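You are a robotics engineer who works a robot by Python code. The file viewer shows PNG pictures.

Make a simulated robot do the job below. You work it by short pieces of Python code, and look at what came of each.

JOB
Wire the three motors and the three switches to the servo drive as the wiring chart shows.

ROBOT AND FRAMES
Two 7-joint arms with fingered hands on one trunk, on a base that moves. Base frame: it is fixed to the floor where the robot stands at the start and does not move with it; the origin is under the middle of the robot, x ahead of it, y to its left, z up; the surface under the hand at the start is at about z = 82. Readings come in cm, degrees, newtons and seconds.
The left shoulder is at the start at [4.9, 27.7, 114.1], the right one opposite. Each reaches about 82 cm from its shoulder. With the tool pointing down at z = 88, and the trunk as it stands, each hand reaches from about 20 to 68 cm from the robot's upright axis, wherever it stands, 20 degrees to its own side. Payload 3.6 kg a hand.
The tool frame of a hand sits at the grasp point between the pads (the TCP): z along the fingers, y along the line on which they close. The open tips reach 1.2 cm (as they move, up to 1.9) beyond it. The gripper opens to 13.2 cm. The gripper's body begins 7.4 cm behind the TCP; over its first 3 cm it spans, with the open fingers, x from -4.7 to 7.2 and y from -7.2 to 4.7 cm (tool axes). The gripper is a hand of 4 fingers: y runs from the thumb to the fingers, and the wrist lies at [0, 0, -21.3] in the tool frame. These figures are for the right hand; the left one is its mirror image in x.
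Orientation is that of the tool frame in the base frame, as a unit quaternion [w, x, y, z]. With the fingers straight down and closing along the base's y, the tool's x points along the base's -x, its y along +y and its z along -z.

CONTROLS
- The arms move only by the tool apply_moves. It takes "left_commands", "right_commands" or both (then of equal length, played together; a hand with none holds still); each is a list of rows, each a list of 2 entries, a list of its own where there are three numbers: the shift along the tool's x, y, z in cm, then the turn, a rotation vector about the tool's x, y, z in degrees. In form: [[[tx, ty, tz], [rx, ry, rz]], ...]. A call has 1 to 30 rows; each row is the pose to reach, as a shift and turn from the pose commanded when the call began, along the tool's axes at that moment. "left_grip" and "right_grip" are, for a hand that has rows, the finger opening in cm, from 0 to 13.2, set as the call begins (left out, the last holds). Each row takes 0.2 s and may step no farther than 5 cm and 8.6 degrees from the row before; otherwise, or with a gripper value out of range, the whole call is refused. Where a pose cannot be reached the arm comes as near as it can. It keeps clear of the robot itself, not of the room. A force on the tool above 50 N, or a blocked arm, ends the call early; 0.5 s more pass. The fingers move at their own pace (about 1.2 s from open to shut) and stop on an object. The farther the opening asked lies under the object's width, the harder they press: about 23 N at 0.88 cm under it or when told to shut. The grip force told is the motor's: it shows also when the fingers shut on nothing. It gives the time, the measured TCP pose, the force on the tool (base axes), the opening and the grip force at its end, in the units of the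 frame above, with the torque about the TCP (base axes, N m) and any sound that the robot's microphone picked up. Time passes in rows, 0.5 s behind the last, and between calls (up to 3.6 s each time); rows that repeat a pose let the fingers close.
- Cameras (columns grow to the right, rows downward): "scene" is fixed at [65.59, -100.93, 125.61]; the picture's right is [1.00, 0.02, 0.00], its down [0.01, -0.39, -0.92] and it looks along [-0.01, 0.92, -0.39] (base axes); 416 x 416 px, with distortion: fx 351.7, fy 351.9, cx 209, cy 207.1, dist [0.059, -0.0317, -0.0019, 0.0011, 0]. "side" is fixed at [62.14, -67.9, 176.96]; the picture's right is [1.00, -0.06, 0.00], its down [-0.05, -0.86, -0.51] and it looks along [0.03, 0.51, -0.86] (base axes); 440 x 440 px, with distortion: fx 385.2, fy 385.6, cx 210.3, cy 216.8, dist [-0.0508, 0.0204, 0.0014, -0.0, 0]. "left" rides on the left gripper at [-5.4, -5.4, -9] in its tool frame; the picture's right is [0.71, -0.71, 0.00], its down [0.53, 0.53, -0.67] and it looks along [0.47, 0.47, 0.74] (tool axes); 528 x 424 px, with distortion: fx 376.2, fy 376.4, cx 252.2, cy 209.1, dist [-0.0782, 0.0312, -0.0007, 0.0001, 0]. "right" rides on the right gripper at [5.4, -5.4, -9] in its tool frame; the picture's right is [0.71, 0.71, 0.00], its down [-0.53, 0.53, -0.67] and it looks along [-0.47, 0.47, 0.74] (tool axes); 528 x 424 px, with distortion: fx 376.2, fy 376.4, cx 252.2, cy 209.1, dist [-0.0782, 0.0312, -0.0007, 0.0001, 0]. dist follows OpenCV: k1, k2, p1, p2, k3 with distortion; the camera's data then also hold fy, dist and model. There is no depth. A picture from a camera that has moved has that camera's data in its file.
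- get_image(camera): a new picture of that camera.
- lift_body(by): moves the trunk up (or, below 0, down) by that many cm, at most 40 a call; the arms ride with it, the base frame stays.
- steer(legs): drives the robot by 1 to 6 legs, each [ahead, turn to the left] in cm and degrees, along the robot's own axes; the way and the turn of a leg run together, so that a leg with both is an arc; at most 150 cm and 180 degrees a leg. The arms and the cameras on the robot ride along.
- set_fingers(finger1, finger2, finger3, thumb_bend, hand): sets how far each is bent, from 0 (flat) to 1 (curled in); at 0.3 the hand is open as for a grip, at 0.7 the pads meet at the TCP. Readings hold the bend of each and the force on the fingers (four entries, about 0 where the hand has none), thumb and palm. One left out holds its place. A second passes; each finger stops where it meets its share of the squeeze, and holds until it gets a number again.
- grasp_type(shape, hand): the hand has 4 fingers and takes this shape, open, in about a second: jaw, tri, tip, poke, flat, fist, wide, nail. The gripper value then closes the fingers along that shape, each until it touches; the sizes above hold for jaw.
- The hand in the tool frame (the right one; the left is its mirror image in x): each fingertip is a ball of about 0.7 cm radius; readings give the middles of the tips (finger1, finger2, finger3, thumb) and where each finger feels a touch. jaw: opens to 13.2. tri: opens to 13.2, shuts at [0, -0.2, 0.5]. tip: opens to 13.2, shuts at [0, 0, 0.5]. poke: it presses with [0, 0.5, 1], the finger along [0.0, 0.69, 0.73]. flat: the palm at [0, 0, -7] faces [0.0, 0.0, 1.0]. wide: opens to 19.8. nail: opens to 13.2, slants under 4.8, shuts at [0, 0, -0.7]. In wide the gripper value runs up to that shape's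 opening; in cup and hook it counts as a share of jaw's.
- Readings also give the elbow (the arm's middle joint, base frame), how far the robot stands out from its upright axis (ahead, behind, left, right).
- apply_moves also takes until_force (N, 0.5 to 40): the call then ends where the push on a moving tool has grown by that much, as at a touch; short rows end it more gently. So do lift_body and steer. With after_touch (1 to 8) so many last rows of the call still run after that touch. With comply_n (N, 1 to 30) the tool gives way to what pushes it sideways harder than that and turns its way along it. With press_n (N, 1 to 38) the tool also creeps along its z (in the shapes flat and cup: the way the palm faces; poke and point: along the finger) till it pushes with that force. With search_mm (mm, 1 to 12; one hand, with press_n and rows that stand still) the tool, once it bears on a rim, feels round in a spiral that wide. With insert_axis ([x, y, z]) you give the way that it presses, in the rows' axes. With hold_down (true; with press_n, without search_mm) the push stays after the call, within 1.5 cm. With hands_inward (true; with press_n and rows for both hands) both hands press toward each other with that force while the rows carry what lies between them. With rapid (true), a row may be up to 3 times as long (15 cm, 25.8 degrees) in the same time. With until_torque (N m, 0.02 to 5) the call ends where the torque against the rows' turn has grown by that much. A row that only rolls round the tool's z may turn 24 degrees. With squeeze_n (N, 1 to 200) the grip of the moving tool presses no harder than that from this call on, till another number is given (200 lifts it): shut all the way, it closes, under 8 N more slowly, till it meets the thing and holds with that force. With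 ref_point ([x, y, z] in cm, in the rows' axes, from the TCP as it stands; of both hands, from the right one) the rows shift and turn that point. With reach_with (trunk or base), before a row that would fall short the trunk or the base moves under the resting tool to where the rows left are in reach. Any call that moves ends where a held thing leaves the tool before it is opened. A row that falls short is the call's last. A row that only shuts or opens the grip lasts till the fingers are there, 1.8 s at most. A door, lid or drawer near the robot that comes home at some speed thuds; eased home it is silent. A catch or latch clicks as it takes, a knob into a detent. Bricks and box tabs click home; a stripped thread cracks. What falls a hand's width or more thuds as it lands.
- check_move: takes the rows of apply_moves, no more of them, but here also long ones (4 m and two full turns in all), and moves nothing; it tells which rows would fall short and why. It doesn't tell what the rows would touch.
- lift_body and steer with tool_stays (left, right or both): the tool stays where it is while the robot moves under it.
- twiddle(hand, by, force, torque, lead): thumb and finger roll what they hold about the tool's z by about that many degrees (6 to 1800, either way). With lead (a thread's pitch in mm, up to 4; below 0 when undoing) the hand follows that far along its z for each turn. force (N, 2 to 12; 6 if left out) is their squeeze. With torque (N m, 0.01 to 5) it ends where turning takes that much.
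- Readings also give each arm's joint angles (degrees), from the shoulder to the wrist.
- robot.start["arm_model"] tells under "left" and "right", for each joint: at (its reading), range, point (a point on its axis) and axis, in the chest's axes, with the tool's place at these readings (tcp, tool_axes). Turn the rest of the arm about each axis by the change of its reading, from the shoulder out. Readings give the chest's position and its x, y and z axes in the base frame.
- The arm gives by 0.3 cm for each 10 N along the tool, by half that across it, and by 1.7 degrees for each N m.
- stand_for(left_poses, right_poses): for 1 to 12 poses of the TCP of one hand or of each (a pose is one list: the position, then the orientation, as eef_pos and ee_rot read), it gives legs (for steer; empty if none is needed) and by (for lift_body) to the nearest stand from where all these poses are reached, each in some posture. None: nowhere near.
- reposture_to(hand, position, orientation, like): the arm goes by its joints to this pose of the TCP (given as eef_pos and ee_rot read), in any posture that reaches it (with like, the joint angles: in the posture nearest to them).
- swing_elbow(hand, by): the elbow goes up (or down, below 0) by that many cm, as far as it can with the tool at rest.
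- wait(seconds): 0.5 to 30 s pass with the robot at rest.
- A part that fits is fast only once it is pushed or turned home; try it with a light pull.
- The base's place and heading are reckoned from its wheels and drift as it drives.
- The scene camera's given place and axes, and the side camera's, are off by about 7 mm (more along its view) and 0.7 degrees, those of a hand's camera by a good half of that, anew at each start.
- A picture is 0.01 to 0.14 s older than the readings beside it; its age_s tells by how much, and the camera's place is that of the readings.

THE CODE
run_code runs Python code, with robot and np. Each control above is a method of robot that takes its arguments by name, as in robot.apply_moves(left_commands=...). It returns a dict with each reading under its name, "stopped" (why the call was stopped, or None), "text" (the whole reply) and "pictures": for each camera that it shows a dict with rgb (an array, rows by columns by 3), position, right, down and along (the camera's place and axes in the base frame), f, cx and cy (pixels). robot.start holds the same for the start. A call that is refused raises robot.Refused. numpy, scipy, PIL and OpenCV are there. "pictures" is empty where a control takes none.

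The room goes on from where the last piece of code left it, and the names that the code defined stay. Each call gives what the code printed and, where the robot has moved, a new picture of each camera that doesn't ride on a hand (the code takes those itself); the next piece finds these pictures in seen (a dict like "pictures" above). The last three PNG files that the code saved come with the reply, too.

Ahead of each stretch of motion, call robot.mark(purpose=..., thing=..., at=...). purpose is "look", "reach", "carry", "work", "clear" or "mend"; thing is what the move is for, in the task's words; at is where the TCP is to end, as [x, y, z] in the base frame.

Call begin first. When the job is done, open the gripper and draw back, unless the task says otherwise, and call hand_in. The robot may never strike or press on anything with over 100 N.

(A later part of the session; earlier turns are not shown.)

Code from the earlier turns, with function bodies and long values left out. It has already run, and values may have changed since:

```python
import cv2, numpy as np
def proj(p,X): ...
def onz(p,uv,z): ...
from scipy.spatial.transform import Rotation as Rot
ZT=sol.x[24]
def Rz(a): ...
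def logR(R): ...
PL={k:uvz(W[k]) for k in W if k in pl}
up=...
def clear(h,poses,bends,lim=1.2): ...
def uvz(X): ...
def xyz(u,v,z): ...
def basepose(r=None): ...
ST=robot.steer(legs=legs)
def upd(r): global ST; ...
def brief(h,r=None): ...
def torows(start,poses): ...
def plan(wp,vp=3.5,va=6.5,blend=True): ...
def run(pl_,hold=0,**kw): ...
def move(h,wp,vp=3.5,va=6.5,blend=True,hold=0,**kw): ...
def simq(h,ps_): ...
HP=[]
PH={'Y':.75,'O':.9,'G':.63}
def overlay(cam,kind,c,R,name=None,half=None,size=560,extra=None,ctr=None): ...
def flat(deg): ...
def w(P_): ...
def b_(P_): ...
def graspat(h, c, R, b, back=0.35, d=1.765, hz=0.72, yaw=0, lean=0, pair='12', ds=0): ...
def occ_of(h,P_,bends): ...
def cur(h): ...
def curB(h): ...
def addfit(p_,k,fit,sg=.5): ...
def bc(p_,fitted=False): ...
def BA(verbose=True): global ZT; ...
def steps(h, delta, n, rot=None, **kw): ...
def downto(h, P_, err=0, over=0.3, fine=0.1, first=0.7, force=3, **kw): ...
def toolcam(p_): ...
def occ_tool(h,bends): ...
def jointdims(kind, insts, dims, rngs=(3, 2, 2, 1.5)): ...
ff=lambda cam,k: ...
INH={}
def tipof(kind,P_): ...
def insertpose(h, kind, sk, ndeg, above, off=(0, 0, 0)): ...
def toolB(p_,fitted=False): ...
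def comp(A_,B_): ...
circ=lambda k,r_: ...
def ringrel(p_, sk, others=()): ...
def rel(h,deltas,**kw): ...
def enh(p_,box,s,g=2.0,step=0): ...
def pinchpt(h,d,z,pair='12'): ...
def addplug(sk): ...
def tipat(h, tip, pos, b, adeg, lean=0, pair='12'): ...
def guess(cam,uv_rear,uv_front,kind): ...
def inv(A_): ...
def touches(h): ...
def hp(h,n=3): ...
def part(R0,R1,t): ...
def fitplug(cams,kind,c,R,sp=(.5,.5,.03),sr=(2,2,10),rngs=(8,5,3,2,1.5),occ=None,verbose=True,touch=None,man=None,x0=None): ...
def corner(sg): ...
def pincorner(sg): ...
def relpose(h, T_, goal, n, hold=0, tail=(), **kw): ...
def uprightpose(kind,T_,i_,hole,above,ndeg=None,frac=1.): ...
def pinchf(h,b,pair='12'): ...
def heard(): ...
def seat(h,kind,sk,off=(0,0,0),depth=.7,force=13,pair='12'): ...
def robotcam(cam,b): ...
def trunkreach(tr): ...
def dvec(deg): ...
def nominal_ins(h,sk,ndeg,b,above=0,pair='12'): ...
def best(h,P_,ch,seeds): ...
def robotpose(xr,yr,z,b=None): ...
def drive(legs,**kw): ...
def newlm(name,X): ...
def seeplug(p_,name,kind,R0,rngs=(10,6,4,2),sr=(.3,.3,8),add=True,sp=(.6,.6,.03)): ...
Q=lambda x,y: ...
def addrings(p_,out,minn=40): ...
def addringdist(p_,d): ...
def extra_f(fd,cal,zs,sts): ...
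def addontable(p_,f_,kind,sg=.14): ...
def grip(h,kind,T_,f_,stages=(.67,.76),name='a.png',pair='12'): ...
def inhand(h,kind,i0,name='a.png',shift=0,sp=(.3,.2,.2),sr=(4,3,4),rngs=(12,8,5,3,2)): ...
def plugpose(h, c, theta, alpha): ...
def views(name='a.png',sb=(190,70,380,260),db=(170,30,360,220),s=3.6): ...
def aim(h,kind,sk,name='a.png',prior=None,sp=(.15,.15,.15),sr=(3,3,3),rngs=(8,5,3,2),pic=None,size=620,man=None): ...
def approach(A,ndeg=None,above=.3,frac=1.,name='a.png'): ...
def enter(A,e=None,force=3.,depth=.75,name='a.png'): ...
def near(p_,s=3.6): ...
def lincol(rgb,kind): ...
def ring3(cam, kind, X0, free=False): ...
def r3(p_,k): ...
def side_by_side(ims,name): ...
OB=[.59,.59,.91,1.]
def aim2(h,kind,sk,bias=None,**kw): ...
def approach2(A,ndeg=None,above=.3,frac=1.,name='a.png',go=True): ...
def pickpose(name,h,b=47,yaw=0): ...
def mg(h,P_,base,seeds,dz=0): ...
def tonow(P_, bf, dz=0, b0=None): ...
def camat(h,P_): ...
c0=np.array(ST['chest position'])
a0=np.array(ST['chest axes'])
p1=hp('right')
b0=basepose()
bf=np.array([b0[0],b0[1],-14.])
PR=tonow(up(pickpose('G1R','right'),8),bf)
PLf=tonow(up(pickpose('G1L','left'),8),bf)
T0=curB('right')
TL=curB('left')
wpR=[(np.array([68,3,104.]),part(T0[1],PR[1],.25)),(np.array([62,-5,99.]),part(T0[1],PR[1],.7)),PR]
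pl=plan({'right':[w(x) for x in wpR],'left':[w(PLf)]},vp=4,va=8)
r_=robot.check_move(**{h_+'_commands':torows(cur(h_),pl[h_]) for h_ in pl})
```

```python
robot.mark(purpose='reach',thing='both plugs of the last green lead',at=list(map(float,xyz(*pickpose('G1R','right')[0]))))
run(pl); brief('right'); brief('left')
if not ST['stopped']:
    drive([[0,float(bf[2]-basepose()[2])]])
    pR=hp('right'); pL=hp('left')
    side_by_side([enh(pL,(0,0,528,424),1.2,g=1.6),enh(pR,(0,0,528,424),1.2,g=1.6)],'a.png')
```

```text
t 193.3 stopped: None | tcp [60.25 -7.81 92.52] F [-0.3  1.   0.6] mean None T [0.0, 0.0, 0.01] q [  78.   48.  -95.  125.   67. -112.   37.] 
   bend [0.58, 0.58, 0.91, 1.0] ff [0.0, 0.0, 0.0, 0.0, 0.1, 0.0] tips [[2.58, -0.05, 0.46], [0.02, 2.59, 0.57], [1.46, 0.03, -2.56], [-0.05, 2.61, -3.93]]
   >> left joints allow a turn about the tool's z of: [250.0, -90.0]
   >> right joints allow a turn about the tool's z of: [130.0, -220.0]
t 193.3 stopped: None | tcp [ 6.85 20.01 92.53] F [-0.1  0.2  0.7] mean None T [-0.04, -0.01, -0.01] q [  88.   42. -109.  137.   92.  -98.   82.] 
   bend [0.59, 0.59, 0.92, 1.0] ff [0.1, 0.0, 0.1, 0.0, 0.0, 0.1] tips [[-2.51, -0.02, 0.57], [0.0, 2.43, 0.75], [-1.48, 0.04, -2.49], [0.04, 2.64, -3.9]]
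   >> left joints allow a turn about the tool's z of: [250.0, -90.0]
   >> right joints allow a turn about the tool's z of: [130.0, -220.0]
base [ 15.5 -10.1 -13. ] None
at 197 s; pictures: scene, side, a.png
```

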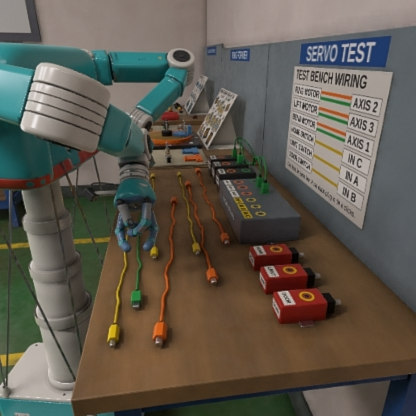

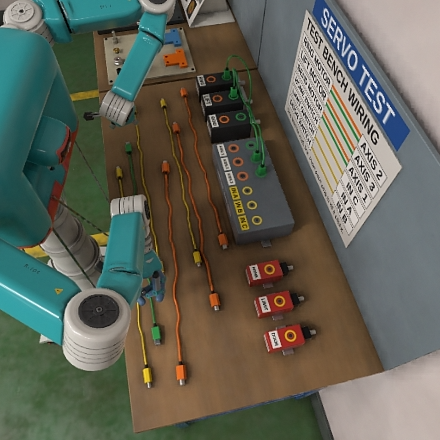

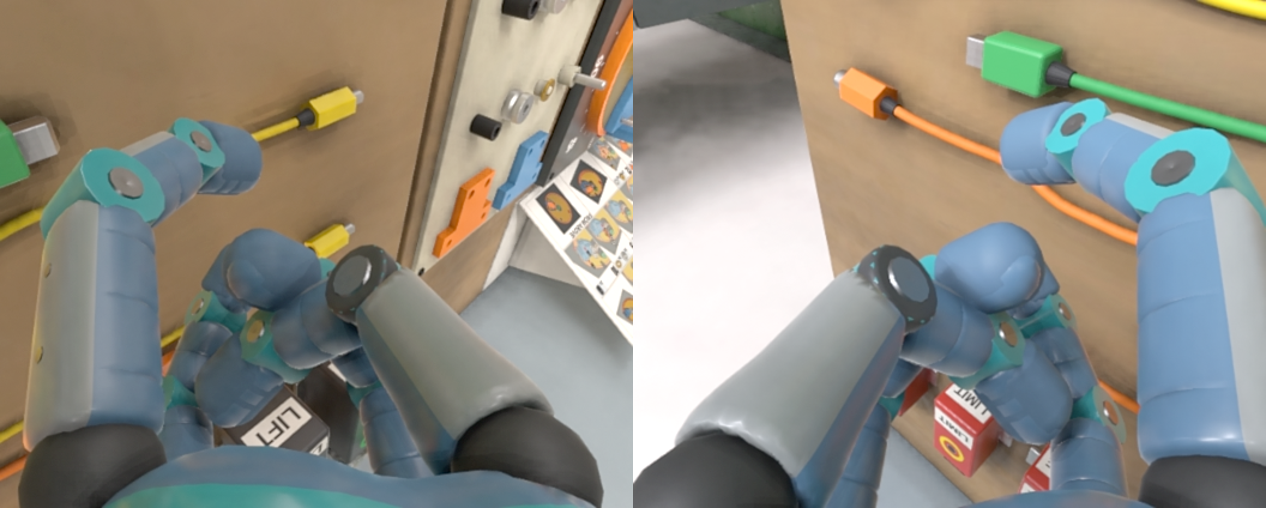

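```python
for nm,p_ in [('G1R',pR),('O1R',pR),('Y2L',pL),('Y3L',pL),('G1L',pL)]: print(nm,proj(bc(p_),PL[nm])[0].round(0))
```

```text
G1R [324.  40.]
O1R [193.  69.]
Y2L [272.  97.]
Y3L [271. 208.]
G1L [-29. 138.]
at 197 s; pictures: none, as the robot has not moved
```

```python
def seeat(p_,name,uv,yaw,add=True,rngs=(6,4,2,1.5),table=True):
    k=name[0].lower(); cam=bc(p_); c=onz(cam,[uv],ZT+PH[k.upper()])[0]; h_=p_['hand']
    f_=fitplug([cam],k,c,flat(yaw),sp=(.5,.5,.03),sr=(.5,.5,8),rngs=rngs,occ=occ_of(h_,toolB(p_),ST[h_+'_bend']))
    if add: addfit(p_,name,f_)
    print('  ',name,f_[0].round(2),'vs',PL[name].round(2),'yaw %.1f'%np.degrees(np.arctan2(f_[1][1,0],f_[1][0,0]))); return f_
fa=seeat(pR,'G1R',(324,52),-90); fb=seeat(pR,'O1R',(195,77),-96); fc=seeat(pL,'Y2L',(277,89),90)
side_by_side([overlay(bc(pR),'g',*fa,size=400),overlay(bc(pR),'o',*fb,size=400),overlay(bc(pL),'y',*fc,size=400)],'a.png')
BA(2); print(basepose())
```

```text
fit g d [ 0.07  0.05 -0.01 -0.13  0.2   0.47] n [(92, 96)] rms 0.40
   G1R [ 42.87 -51.8   82.71] vs [ 42.26 -51.8   82.73] yaw -89.5
  fit o d [-0.11  0.07 -0.    0.05 -0.02  1.14] n [(104, 112)] rms 0.36
   O1R [ 47.18 -61.72  82.96] vs [ 46.59 -62.01  82.96] yaw -94.9
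  fit y d [-0.38  0.02 -0.   -0.01  0.14  0.07] n [(109, 112)] rms 0.29
   Y2L [45.38 24.14 82.77] vs [45.85 24.11 82.77] yaw 90.1
cost 40.7 calL [-0.19 -0.12 -0.28 -0.09  0.31 -0.09] +- [0.1  0.09 0.08 0.14 0.15 0.2 ] 
calR [-0.64  0.05  0.43 -0.16 -0.08 -0.29] +- [0.1  0.08 0.07 0.12 0.13 0.12] 
z [82.06 88.81 85.83] [0.08 0.07 0.12] stand [0.54 0.23 0.68]
[ 15.52335213  -9.92953408 -13.68617669]
at 197 s; pictures: a.png
```

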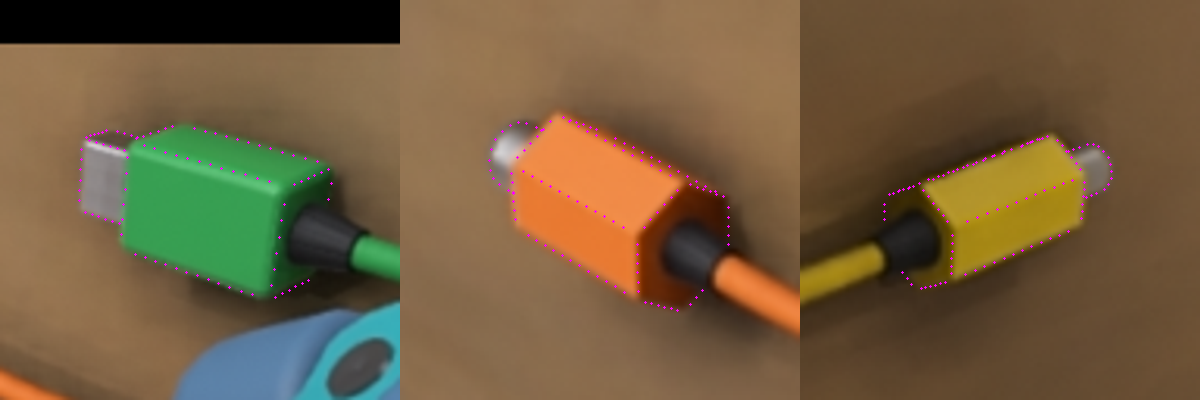

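```python
GR=pickpose('G1R','right'); GL=pickpose('G1L','left')
pl=plan({'right':[w((GR[0]+[0,1,4],GR[1])),w(up(GR,1.7))],'left':[w((GL[0]+[0,1,4],GL[1])),w(up(GL,1.7))]},vp=2,va=6)
simq('right',pl['right']); simq('left',pl['left'])
def chk(pl_):
    args={}
    for h_,ps_ in pl_.items():
        k=int(np.ceil(len(ps_)/30)); args[h_+'_commands']=torows(cur(h_),ps_[::-1][::k][::-1])
    t=robot.check_move(**args)['text'].split('\n'); t=[x for x in t if 'fingertips at' not in x]; print(' '.join(t)[:700]); return 'every row is in reach' in t[0]
ok=chk({'right':pl['right']+[w(GR)],'left':pl['left']+[w(GL)]})
if ok:
    robot.mark(purpose='reach',thing='both plugs of the last green lead',at=list(map(float,xyz(*GR[0]))))
    run(pl,hold=1); brief('right'); brief('left')
    pR=hp('right'); pL=hp('left')
    fR=seeplug(pR,'G1R','g',flat(-89.5),rngs=(8,5,3,2)); fL=seeplug(pL,'G1L','g',flat(90),rngs=(10,6,4,2))
    side_by_side([overlay(bc(pL),'g',*fL,size=500),overlay(bc(pR),'g',*fR,size=500)],'a.png'); print(PL['G1R'],PL['G1L'])
```

```text
right rows 7 end q [  83.   49. -116.  120.   60.  -94.   38.] err 0.00 margin 8 elbow min z 121 end [ 36. -59. 121.]
left rows 7 end q [  87.   25. -115.  122.   92.  -89.   82.] err 0.00 margin 8 elbow min z 119 end [ 57.  11. 119.]
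every row is in reach
t 198.8 stopped: None | tcp [ 42.28 -52.43  86.  ] F [ 0.3 -1.1 -0.2] mean None T [0.0, 0.02, 0.0] q [  80.   50. -112.  120.   59.  -97.   37.] 
   bend [0.58, 0.58, 0.92, 1.0] ff [0.1, 0.0, 0.0, 0.1, 0.0, 0.0] tips [[2.58, -0.05, 0.46], [0.02, 2.59, 0.57], [1.54, 0.01, -2.6], [-0.05, 2.61, -3.93]]
   >> left joints allow a turn about the tool's z of: [250.0, -90.0]
   >> right joints allow a turn about the tool's z of: [150.0, -220.0]
t 198.8 stopped: None | tcp [42.15  7.87 86.16] F [ 1.8 -0.   0.1] mean None T [0.03, -0.01, 0.01] q [  81.   28. -109.  123.   90.  -96.   82.] 
   bend [0.59, 0.59, 0.92, 1.0] ff [0.1, 0.0, 0.0, 0.0, 0.0, 0.0] tips [[-2.51, -0.02, 0.57], [0.0, 2.43, 0.75], [-1.5, -0.04, -2.51], [0.04, 2.64, -3.9]]
   >> left joints allow a turn about the tool's z of: [250.0, -90.0]
   >> right joints allow a turn about the tool's z of: [150.0, -220.0]
  fit g d [ 0.09  0.08 -0.01  0.02  0.1  -0.49] n [(60, 68)] rms 0.46
   G1R [ 42.42 -52.05  82.75] yaw -90.0
  fit g d [-0.06 -0.08 -0.   -0.03  0.04  0.8 ] n [(49, 57)] rms 0.40
   G1L [42.32  7.23 82.76] yaw 90.8
[ 42.3410596  -51.95900329  82.8950068 ] [42.23374765  7.28354645 82.73543902]
at 199 s; pictures: scene, side, a.png
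```

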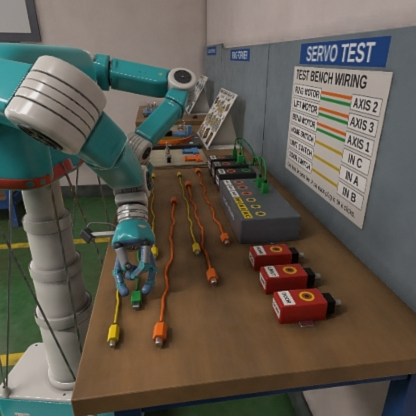

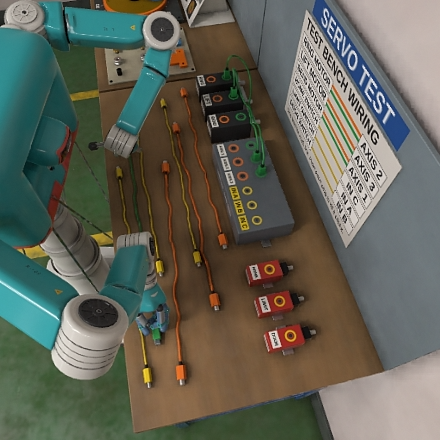

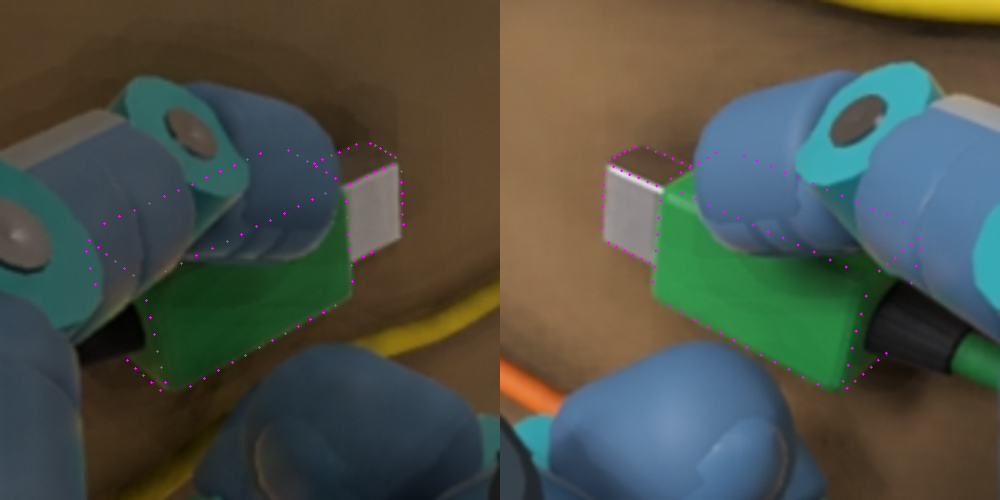

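```python
def down2(G,first=.6,over=.3,force=2.5):
    # both hands together: to `first` over the grasp poses, then creep down
    args={}
    for h_,P_ in G.items():
        st_=cur(h_); tgt=w(P_); a=up(tgt,first)
        ps_=[(st_[0]+(a[0]-st_[0])*np.array([s,s,t]),part(st_[1],a[1],s)) for s,t in ((.8,.25),(1,.6),(1,1))]+[up(tgt,first-.1*i) for i in range(1,int(round((first+over)/.1))+1)]
        args[h_+'_commands']=torows(st_,ps_)
    upd(robot.apply_moves(**args,until_force=force)); print(ST['stopped'])
    for h_,P_ in G.items(): print(h_,'left to go',(P_[0]-curB(h_)[0]).round(2),'ff',ST[h_+'_finger forces'][:4],'F',ST[h_+'_contact_force'])
def tipsin(h_,kind,f0,name=None,sp=(.3,.3,.2),rngs=(6,4,2,1.5),sr=(.5,.5,4)):
    p_=hp(h_); T_=toolB(p_); f_=fitplug([bc(p_)],kind,*f0,sp=sp,sr=sr,rngs=rngs,occ=occ_of(h_,T_,ST[h_+'_bend']))
    tp=np.array(ST[h_+'_fingertips'])[:2]@T_[1].T+T_[0]; print(h_,'tips in plug frame',((tp-f_[0])@f_[1]).round(2).tolist(),'plug',f_[0].round(2))
    c2=bc(p_); c2['rgb']=np.clip((c2['rgb']/255.)**.7*255*1.15,0,255).astype(np.uint8)
    return T_,f_,overlay(c2,kind,*f_,size=500,name=name)
GR=graspat('right',*fR,47,back=.4,hz=.74); GL=graspat('left',*fL,47,back=.4,hz=.74)
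down2({'right':GR,'left':GL})
TR,fR2,i1=tipsin('right','g',fR); TL,fL2,i2=tipsin('left','g',fL); side_by_side([i2,i1],'a.png')
```

```text
stopped in row 11 (right hand): the force on the tool changed by as much as was asked; the commanded pose now lies on the row's line, as far along as the tool got
right left to go [-0.24 -0.13 -0.  ] ff [1.6, 0.8, 0.1, 0.1] F [0.5, -0.2, 2.1]
left left to go [-0.08 -0.07  0.07] ff [0.0, 0.0, 0.0, 0.0] F [-0.7, -0.1, 0.6]
  fit g d [-0.15  0.06  0.01  0.21 -0.02  0.46] n [(63, 73)] rms 0.40
right tips in plug frame [[-0.5, -1.67, 0.12], [-0.51, 2.02, -0.04]] plug [ 42.48 -51.9   82.76]
  fit g d [ 0.04  0.01 -0.09 -0.1   0.07 -1.65] n [(51, 71)] rms 0.40
left tips in plug frame [[-0.44, 1.69, 0.1], [-0.19, -1.81, -0.02]] plug [42.31  7.27 82.67]
at 202 s; pictures: scene, side, a.png
```

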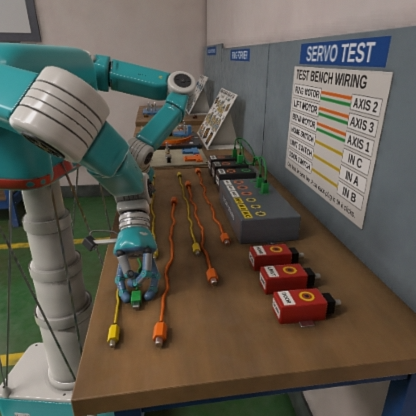

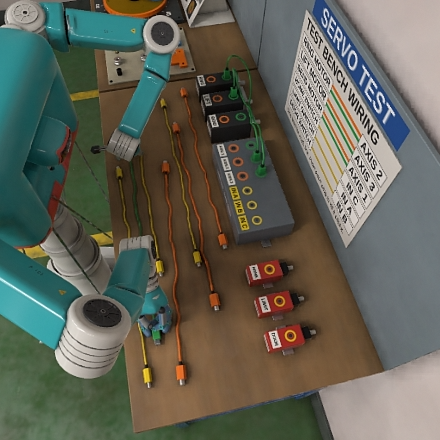

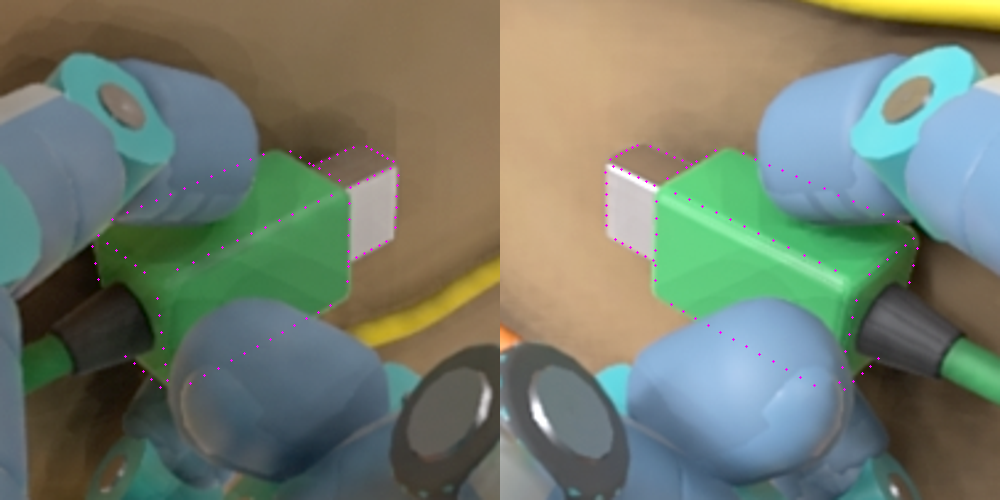

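```python
i1=grip('right','g',TR,fR2,name=None); i2=grip('left','g',TL,fL2,name=None); side_by_side([i2,i1],'a.png')
for h_ in INH: print(h_,INH[h_][0].round(2),INH[h_][1][:,0].round(3))
```

```text
0.67 [[1.81, 0.04, 0.81], [-0.01, 1.82, 0.84]] [5.9, 5.9, 0.1, 0.0] [[1.63, 0.33, 0.78], [0.23, 1.57, 0.81], None, None]
  0.76 [[1.85, -0.02, 0.78], [-0.01, 1.82, 0.84]] [9.2, 9.3, 0.1, 0.0] [[1.61, 0.33, 0.78], [0.33, 1.61, 0.89], None, None]
  fit g d [0.04 0.19 0.17 0.89 0.64 1.58] n [(57, 81)] rms 0.41
  touch in plug frame [[-0.19, -0.91, 0.02], [-0.04, 0.89, -0.09]]
  0.67 [[-2.08, 0.01, 0.86], [-0.03, 1.93, 0.93]] [5.2, 5.2, 0.1, 0.0] [[-1.63, 0.3, 0.88], [-0.26, 1.49, 0.91], None, None]
  0.76 [[-1.86, 0.02, 0.92], [0.0, 1.77, 0.82]] [9.0, 8.8, 0.0, 0.0] [[-1.58, 0.29, 0.87], [-0.32, 1.49, 0.83], None, None]
  fit g d [-0.09 -0.05  0.02 -1.39 -1.59  0.34] n [(46, 81)] rms 0.41
  touch in plug frame [[0.06, 0.87, 0.17], [0.1, -0.87, 0.18]]
left [-1.07  1.02  0.93] [ 0.547 -0.518  0.658]
right [0.89 0.9  0.89] [-0.537 -0.485  0.691]
at 205 s; pictures: scene, side, a.png
```

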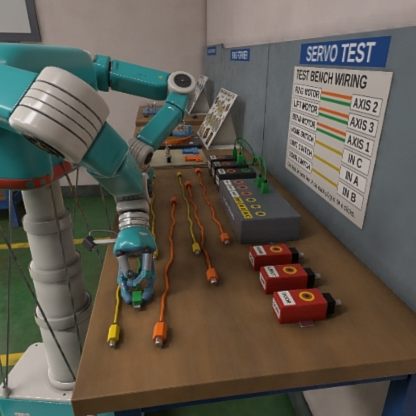

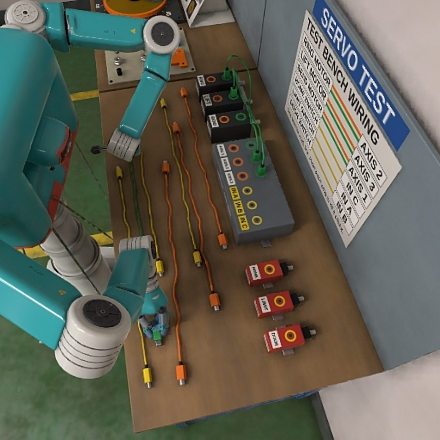

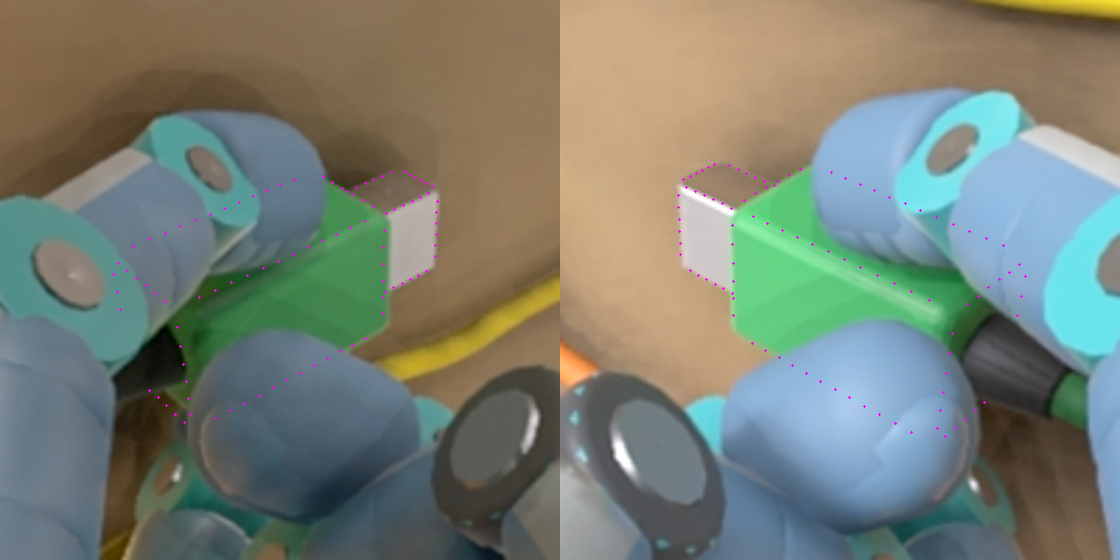

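```python
from scipy.interpolate import PchipInterpolator
def plan2(wp,vp=3.5,va=7.,k=14):
    # bench waypoints, the same number for each hand, passed together; corners rounded, eased in and out
    K_=len(next(iter(wp.values()))); PS={h_:[curB(h_)]+list(v) for h_,v in wp.items()}
    seg=[max(max(np.linalg.norm(P[i+1][0]-P[i][0])/vp,np.degrees(np.linalg.norm(logR(P[i+1][1]@P[i][1].T)))/va) for P in PS.values()) for i in range(K_)]
    t=np.r_[0,np.cumsum(np.maximum(seg,1e-3))]; n=int(np.ceil(t[-1]*1.12))+2; tt=np.linspace(0,t[-1],400); out={}; den={}
    for h_,P in PS.items():
        Q=Rot.from_matrix(np.array([p[1] for p in P])).as_quat()
        for i in range(1,len(Q)):
            if Q[i]@Q[i-1]<0: Q[i]*=-1
        den[h_]=(PchipInterpolator(t,np.array([p[0] for p in P]))(tt),Rot.from_quat(PchipInterpolator(t,Q)(tt)))
    ds=np.max([np.maximum(np.linalg.norm(np.diff(p,axis=0),axis=1)/vp,np.degrees((r[:-1].inv()*r[1:]).magnitude())/va) for p,r in den.values()],0)
    s=np.r_[0,np.cumsum(ds+1e-7)]; n=int(np.ceil(s[-1]))+2
    v=np.minimum(1,np.minimum(np.arange(1,n+1)/2.5,np.arange(n,0,-1)/2.5)); 
    while s[-1]/v.sum()>1.: n+=1; v=np.minimum(1,np.minimum(np.arange(1,n+1)/2.5,np.arange(n,0,-1)/2.5))
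    si=np.cumsum(v)/v.sum()*s[-1]; ii=np.interp(si,s,np.arange(400))
    for h_,(p,r) in den.items():
        o=[]
        for x in ii:
            i=min(int(x),398); f_=x-i; o.append(w((p[i]*(1-f_)+p[i+1]*f_,part(r[i].as_matrix(),r[i+1].as_matrix(),f_))))
        o[-1]=w(PS[h_][-1]); out[h_]=o
    return out
def cordlog(pl_,every=3):
    for i in list(range(0,len(pl_['left']),every))+[-1]:
        a=comp(b_(pl_['left'][i]),INH['left']); b=comp(b_(pl_['right'][i]),INH['right']); ba=a[0]-2.4*a[1][:,0]; bb=b[0]-2.4*b[1][:,0]; d=np.linalg.norm(ba-bb); e=(bb-ba)/d
        an=[np.arccos(np.clip(-a[1][:,0]@e,-1,1)),np.arccos(np.clip(b[1][:,0]@e,-1,1))]; need=d+sum(3*(x-np.sin(x)) for x in an)
        print('  ',a[0].round(0),b[0].round(0),'dist %.1f angles %s need %.1f'%(d,np.degrees(an).round(0),need))
def report(pl_,skip=2):
    for h_ in pl_: simq(h_,pl_[h_]); print('   clear',clear(h_,pl_[h_][skip:],ST[h_+'_bend'],1.2))
WL=[plugpose('left',[42.6,6.3,86],2,90),plugpose('left',[48,4,96],25,95),plugpose('left',[62,1,103],60,105),plugpose('left',[76,-3,101],85,98),plugpose('left',[78.5,-4.8,95.5],90,91),insertpose('left','g','A1g',90,1.0)]
WR=[plugpose('right',[42.8,-51,86],2,-90),plugpose('right',[48,-50,96],25,-92),plugpose('right',[60,-47,103],55,-100),plugpose('right',[70,-44,104],72,-105),plugpose('right',[72,-42,103],75,-108),plugpose('right',[72.5,-41.5,102.5],75,-108)]
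pl=plan2({'left':WL,'right':WR}); report(pl); cordlog(pl); ok=chk(pl)
```

```text
left rows 19 end q [ 57.  44. -52.  57. 117. -63. -27.] err 0.00 margin 9 elbow min z 110 end [ 54.  26. 110.]
   clear {}
right rows 19 end q [ 81.  37. -62.  41. 111. -82. -23.] err 0.00 margin 18 elbow min z 119 end [ 40. -53. 120.]
   clear {}
   [42.  7. 84.] [ 43. -52.  84.] dist 53.6 angles [1. 2.] need 53.6
   [45.  5. 93.] [ 45. -50.  93.] dist 50.6 angles [16. 15.] need 50.6
   [51.  3. 99.] [ 51. -49.  99.] dist 48.6 angles [35. 34.] need 48.8
   [ 59.   2. 103.] [ 58. -48. 102.] dist 46.4 angles [56. 50.] need 47.1
   [ 69.  -1. 103.] [ 65. -46. 104.] dist 43.5 angles [73. 65.] need 45.2
   [ 77.  -4. 100.] [ 71. -43. 104.] dist 39.4 angles [81. 80.] need 41.9
   [79. -5. 92.] [ 72. -42. 102.] dist 37.8 angles [75. 90.] need 40.6
   [79. -5. 92.] [ 72. -42. 102.] dist 37.8 angles [75. 90.] need 40.6
every row is in reach
at 205 s; pictures: scene, side
```

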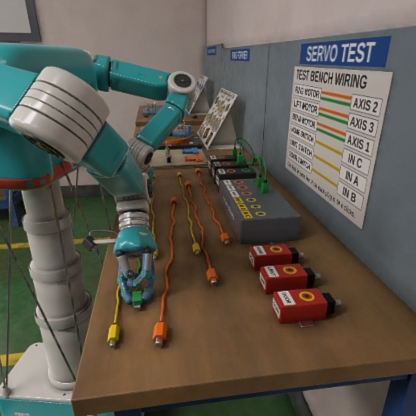

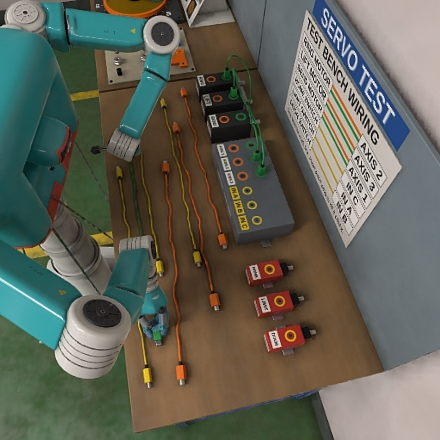

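```python
robot.mark(purpose='carry',thing='last green lead to the drive, AXIS 1',at=list(map(float,xyz(*WL[-1][0]))))
run(pl,hold=1); brief('left'); brief('right')
A=aim2('left','g','A1g',sr=(4,6,4),sp=(.2,.2,.2),rngs=(12,8,5,3,2,1.5))
views('b.png',sb=(170,90,330,250),db=(170,60,330,260),s=3.4)
```

```text
t 210.1 stopped: None | tcp [78.67 -3.25 91.96] F [-0.6 -0.1 -0.2] mean None T [-0.01, -0.08, 0.01] q [ 60.  47. -62.  59. 126. -58. -30.] 
   bend [0.61, 0.62, 0.92, 1.0] ff [8.6, 8.5, 0.0, 0.1, 0.1, 0.1] tips [[-1.86, 0.02, 0.92], [0.0, 1.77, 0.82], [-1.44, 0.07, -2.62], [-0.02, 2.65, -3.93]]
   >> left_touch: [[-1.69, 0.35, 0.81], [-0.25, 1.5, 0.8], -, -]
   >> right_touch: [[1.61, 0.32, 0.79], [0.28, 1.63, 0.79], -, -]
   >> left joints allow a turn about the tool's z of: [140.0, -210.0]
   >> right joints allow a turn about the tool's z of: [210.0, -150.0]
t 210.1 stopped: None | tcp [ 71.75 -43.06 102.54] F [ 0.7 -0.2 -0.5] mean None T [-0.01, -0.03, -0.01] q [ 83.  39. -72.  42. 120. -79. -24.] 
   bend [0.62, 0.62, 0.91, 1.0] ff [9.1, 9.2, 0.1, 0.1, 0.0, 0.1] tips [[1.85, -0.02, 0.78], [-0.01, 1.82, 0.84], [1.57, -0.07, -2.46], [-0.05, 2.61, -3.93]]
   >> left_touch: [[-1.69, 0.35, 0.81], [-0.25, 1.5, 0.8], -, -]
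   >> right_touch: [[1.61, 0.32, 0.79], [0.28, 1.63, 0.79], -, -]
   >> left joints allow a turn about the tool's z of: [140.0, -210.0]
   >> right joints allow a turn about the tool's z of: [210.0, -150.0]
  fit g d [-0.   -0.03  0.03  2.84 -1.36  0.6 ] n [(45, 81)] rms 0.46
  ring A1g [-0.03 -0.1   0.  ] n 59 r 1.359 rms 0.017
  tip-hole [-0.04  0.32  0.86] by ring size [-0.    0.28  0.81] axis [-0.007  0.028 -1.   ] n [0.042 0.999 0.027] ray [ 0.51 -0.6  -0.62]
  touch in plug frame [[-0.06, 0.93, 0.07], [0.11, -0.89, 0.25]]
  ring3 [-0.08 -0.03  0.07] n 63 rms 0.011
  corrected tip-hole [0.02 0.25 0.79]
at 210 s; pictures: scene, side, a.png, b.png
```

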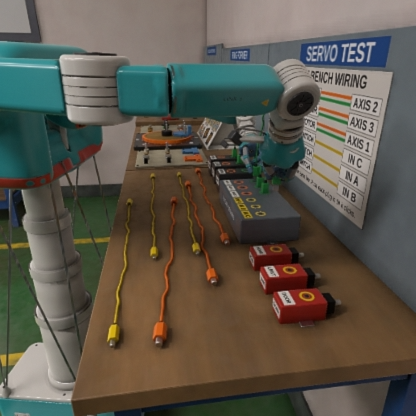

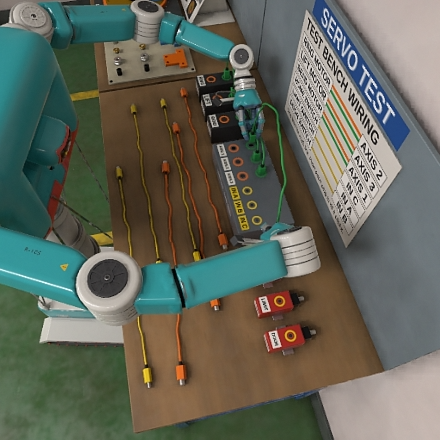

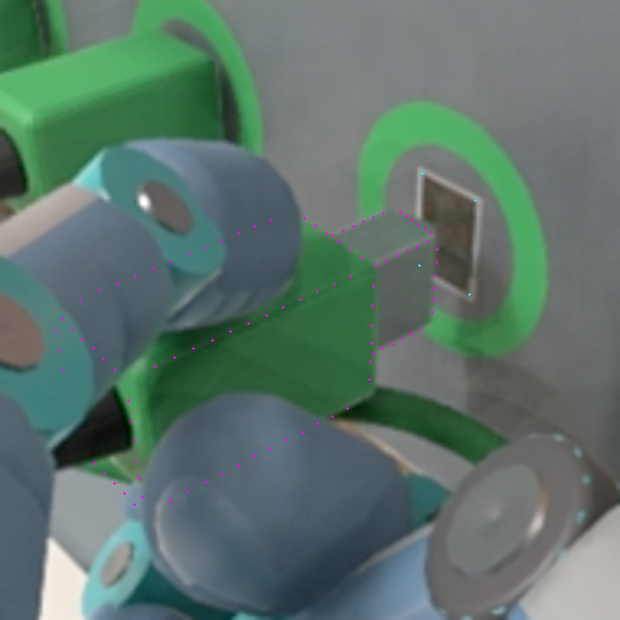

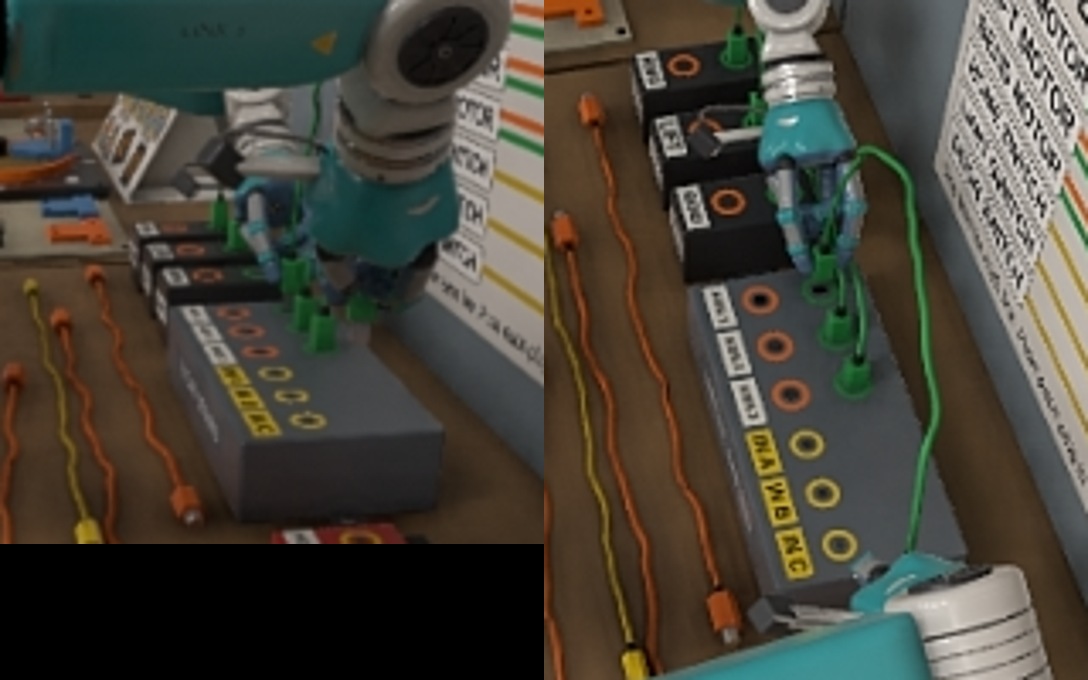

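```python
h='left'
A=approach2(A,90,above=.3)
```

```text
clear {} tool z [ 0.01 -0.77 -0.64]
  F [-0.9, 0.7, 0.9] None
  fit g d [-0.    0.01  0.    0.61 -0.05 -0.1 ] n [(46, 82)] rms 0.36
  ring A1g [ 0.04 -0.13  0.  ] n 59 r 1.354 rms 0.018
  tip-hole [-0.06  0.11  0.4 ] by ring size [-0.05  0.1   0.39] axis [-0.005  0.003 -1.   ] n [0.016 1.    0.003] ray [ 0.54 -0.6  -0.59]
  touch in plug frame [[0.03, 0.9, 0.2], [0.07, -0.84, 0.24]]
  ring3 [-0.02 -0.07  0.07] n 59 rms 0.017
  corrected tip-hole [-0.01  0.05  0.34]
at 211 s; pictures: scene, side, a.png
```

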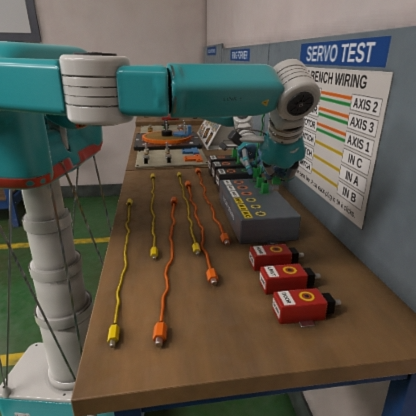

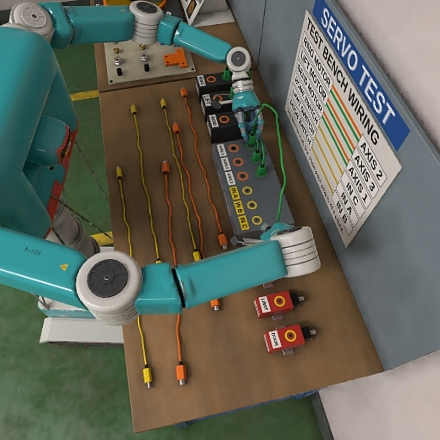

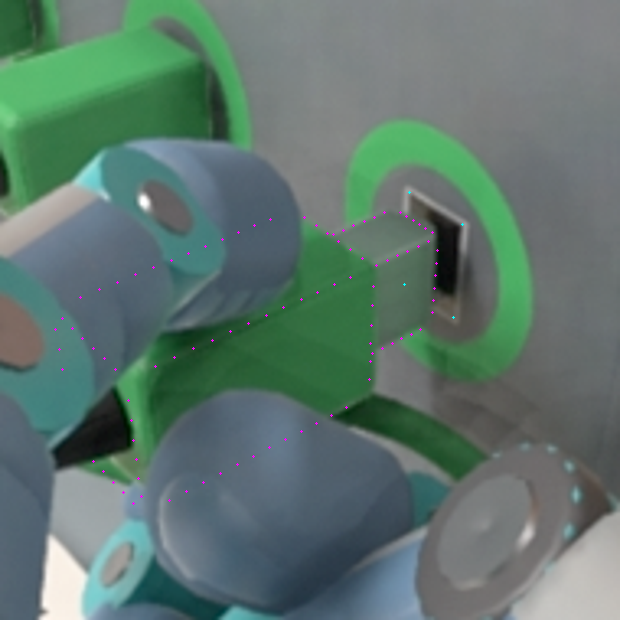

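```python
def enter2(A,force=5.,depth=1.05,name='a.png',e=None):
    h,kind,sk=A['h'],A['kind'],A['sk']; e=A['e'] if e is None else np.array(e); n=int(np.ceil((e[2]+depth)/.1)); z0=A['T'][0][2]
    rel(h,[[-e[0],-e[1],-.1*i] for i in range(1,n+1)],until_force=force)
    print('  stop',(ST['stopped'] or '')[:20],'F',ST[h+'_contact_force'],'ff',ST[h+'_finger forces'][:2],'went',round(curB(h)[0][2]-z0,2),'gap was',round(e[2],2),heard())
    return aim2(h,kind,sk,prior=A['i'],sp=(.15,.1,.1),sr=(2.5,2.5,2.5),rngs=(5,3,2),name=name)
A=enter2(A)
```

```text
stop stopped in row 11 (l F [-0.3, 0.2, 2.9] ff [8.6, 8.1] went -0.51 gap was 0.34 []
  fit g d [-0.05  0.01 -0.08 -0.43  1.08 -2.74] n [(40, 81)] rms 0.60
  ring A1g [-0.02 -0.28  0.  ] n 57 r 1.375 rms 0.017
  tip-hole [-0.03  0.13 -0.04] by ring size [ 0.11 -0.01 -0.17] axis [ 0.042 -0.025 -0.999] n [ 0.009  1.    -0.024] ray [ 0.55 -0.62 -0.56]
  touch in plug frame [[0.15, 0.85, 0.17], [0.2, -0.83, 0.26]]
  ring3 [-0.22 -0.04  0.22] n 48 rms 0.004
  corrected tip-hole [ 0.18 -0.11 -0.25]
at 214 s; pictures: scene, side, a.png
```

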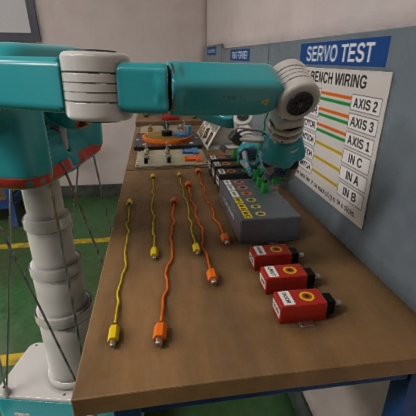

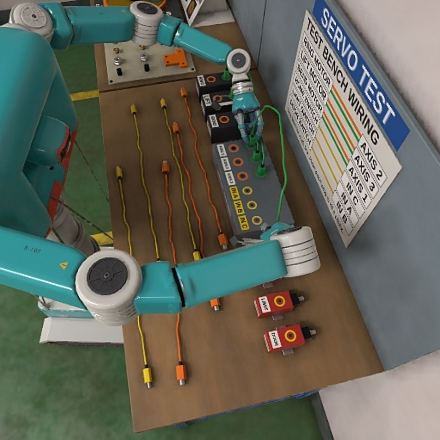

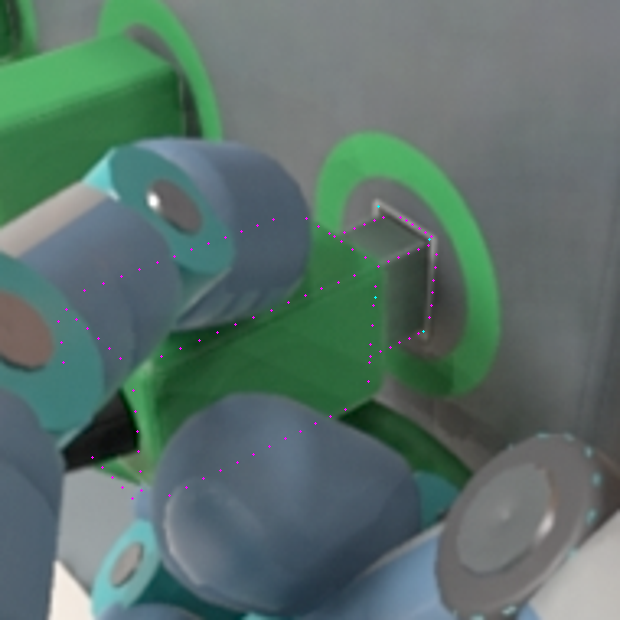

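```python
z0=curB(h)[0][2]
rel(h,[[0,0,-.1*i] for i in range(1,7)],until_force=3.5); print(ST['stopped'],ST[h+'_contact_force'],ST[h+'_finger forces'],round(curB(h)[0][2]-z0,2))
p2=hp(h); side_by_side([near(A['p'],3),near(p2,3)],'a.png')
```

```text
stopped in row 4 (left hand): the force on the tool changed by as much as was asked; the commanded pose now lies on the row's line, as far along as the tool got [-0.2, 0.0, 1.9] [8.8, 8.4, 0.0, 0.0, 0.0, 0.0] -0.11
at 216 s; pictures: scene, side, a.png
```

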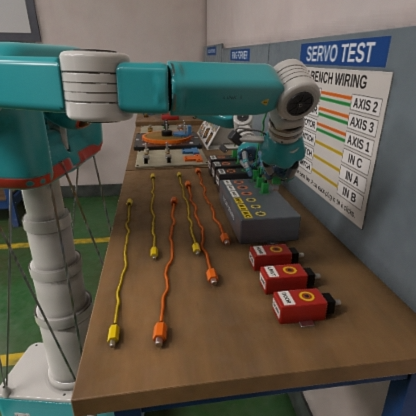

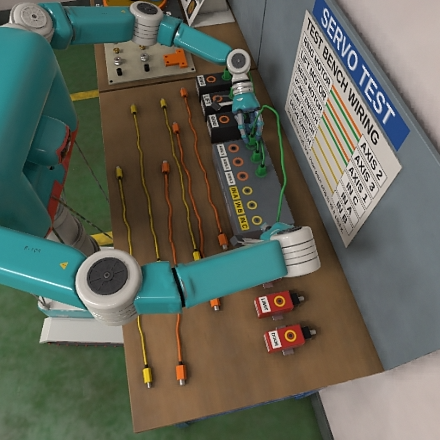

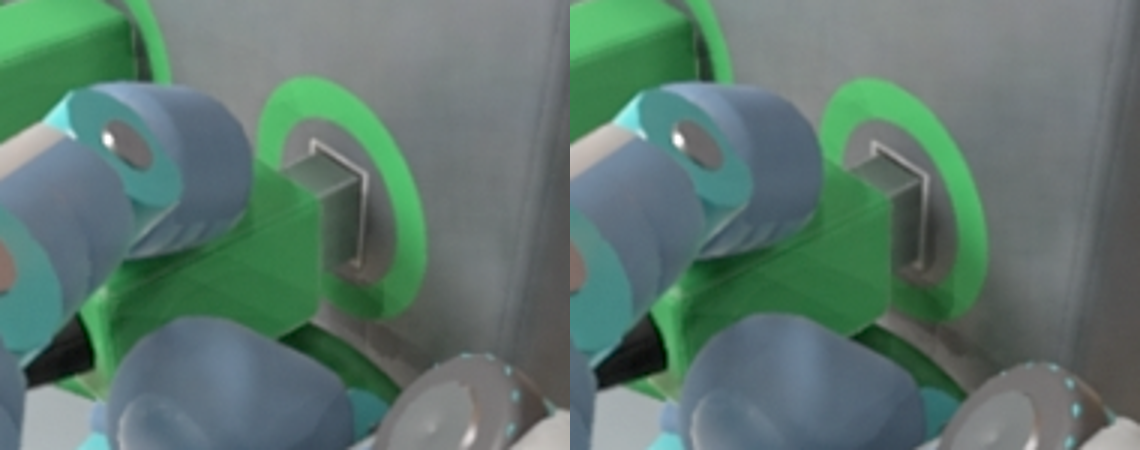

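```python
z0=curB(h)[0][2]
rel(h,[[0,0,-.1*i] for i in range(1,6)],until_force=4.5); print((ST['stopped'] or '')[:20],ST[h+'_contact_force'],round(curB(h)[0][2]-z0,2))
A=aim2(h,'g','A1g',prior=A['i'],sp=(.15,.15,.15),sr=(3,3,3),rngs=(8,5,3,2))
```

```text
[-1.0, -0.1, 5.5] -0.24
  fit g d [ 0.    0.01  0.01  0.31 -1.27  1.18] n [(36, 82)] rms 0.55
  ring A1g [-0.02 -0.12  0.  ] n 52 r 1.357 rms 0.020
  tip-hole [-0.    0.13 -0.4 ] by ring size [ 0.03  0.09 -0.43] axis [ 0.026 -0.002 -1.   ] n [ 0.015  1.    -0.002] ray [ 0.56 -0.62 -0.54]
  touch in plug frame [[0.15, 0.91, 0.14], [0.13, -0.87, 0.28]]
  ring3 [-0.12 -0.    0.1 ] n 44 rms 0.004
  corrected tip-hole [ 0.09  0.01 -0.5 ]
at 217 s; pictures: scene, side, a.png
```

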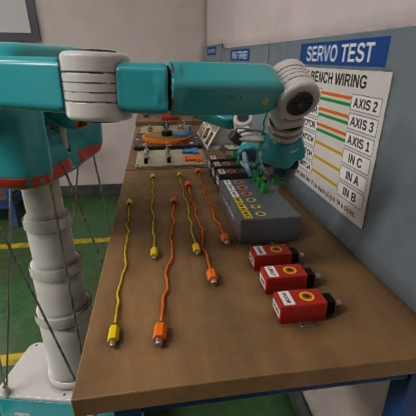

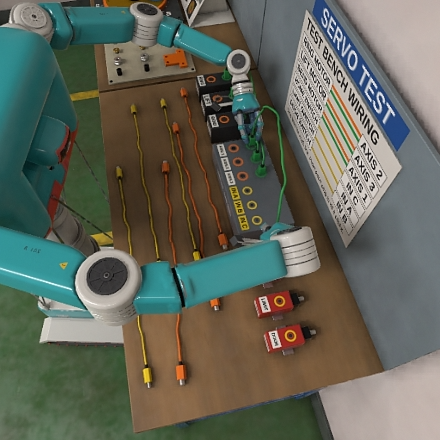

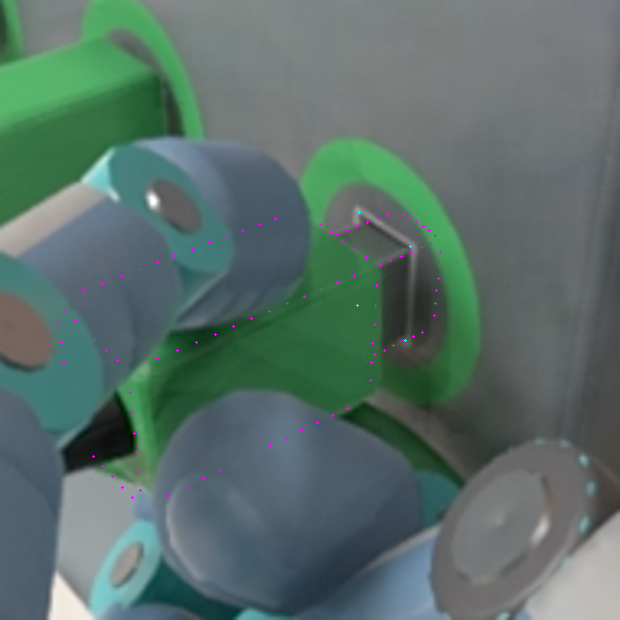

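```python
pa,pb=seat('left','g','A1g',off=(-0.05,0.0,0.15))
side_by_side([near(pa,2.6)]+([near(pb,2.6)] if pb is not None else []),'a.png')
print(heard())
views('b.png',sb=(170,90,330,250),db=(170,60,330,260),s=3.4)
```

```text
shift [-0.1  -0.5   2.88]
  closed [[-1.11, 0.0, 0.59], [0.05, 1.48, 0.59]] [3.0, 0.1, 0.0, 0.0] [0.39, -0.54, 1.09] []
t 225.5 stopped: stopped in row 13 (left hand): the force on the tool changed by as much as was asked; the commanded pose now lies on the row's line, as far along as the tool got | tcp [78.75 -4.13 92.5 ] F [ 0.6 -0.7  4.5] mean None T [-0.03, -0.06, 0.04] q [ 59.  48. -61.  62. 127. -54. -28.] 
   bend [0.67, 0.65, 0.91, 1.0] ff [4.5, 0.4, 0.0, 0.1, 0.1, 0.0] tips [[-1.11, 0.0, 0.59], [-0.06, 1.38, 0.59], [-1.38, 0.03, -2.5], [-0.02, 2.54, -3.91]]
   >> left_touch: [[-0.7, 0.26, 0.62], [-0.27, 0.97, 0.61], -, -]
   >> right_touch: [[1.56, 0.3, 0.89], [0.34, 1.62, 0.74], -, -]
   >> left joints allow a turn about the tool's z of: [150.0, -210.0]
   >> heard: snap
   >> stopped in row 13 (left hand): the force on the tool changed by as much as was asked; the commanded pose now lies on the row's line, as far along as the tool got
  went -0.89
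['heard: snap']
at 226 s; pictures: scene, side, a.png, b.png
```

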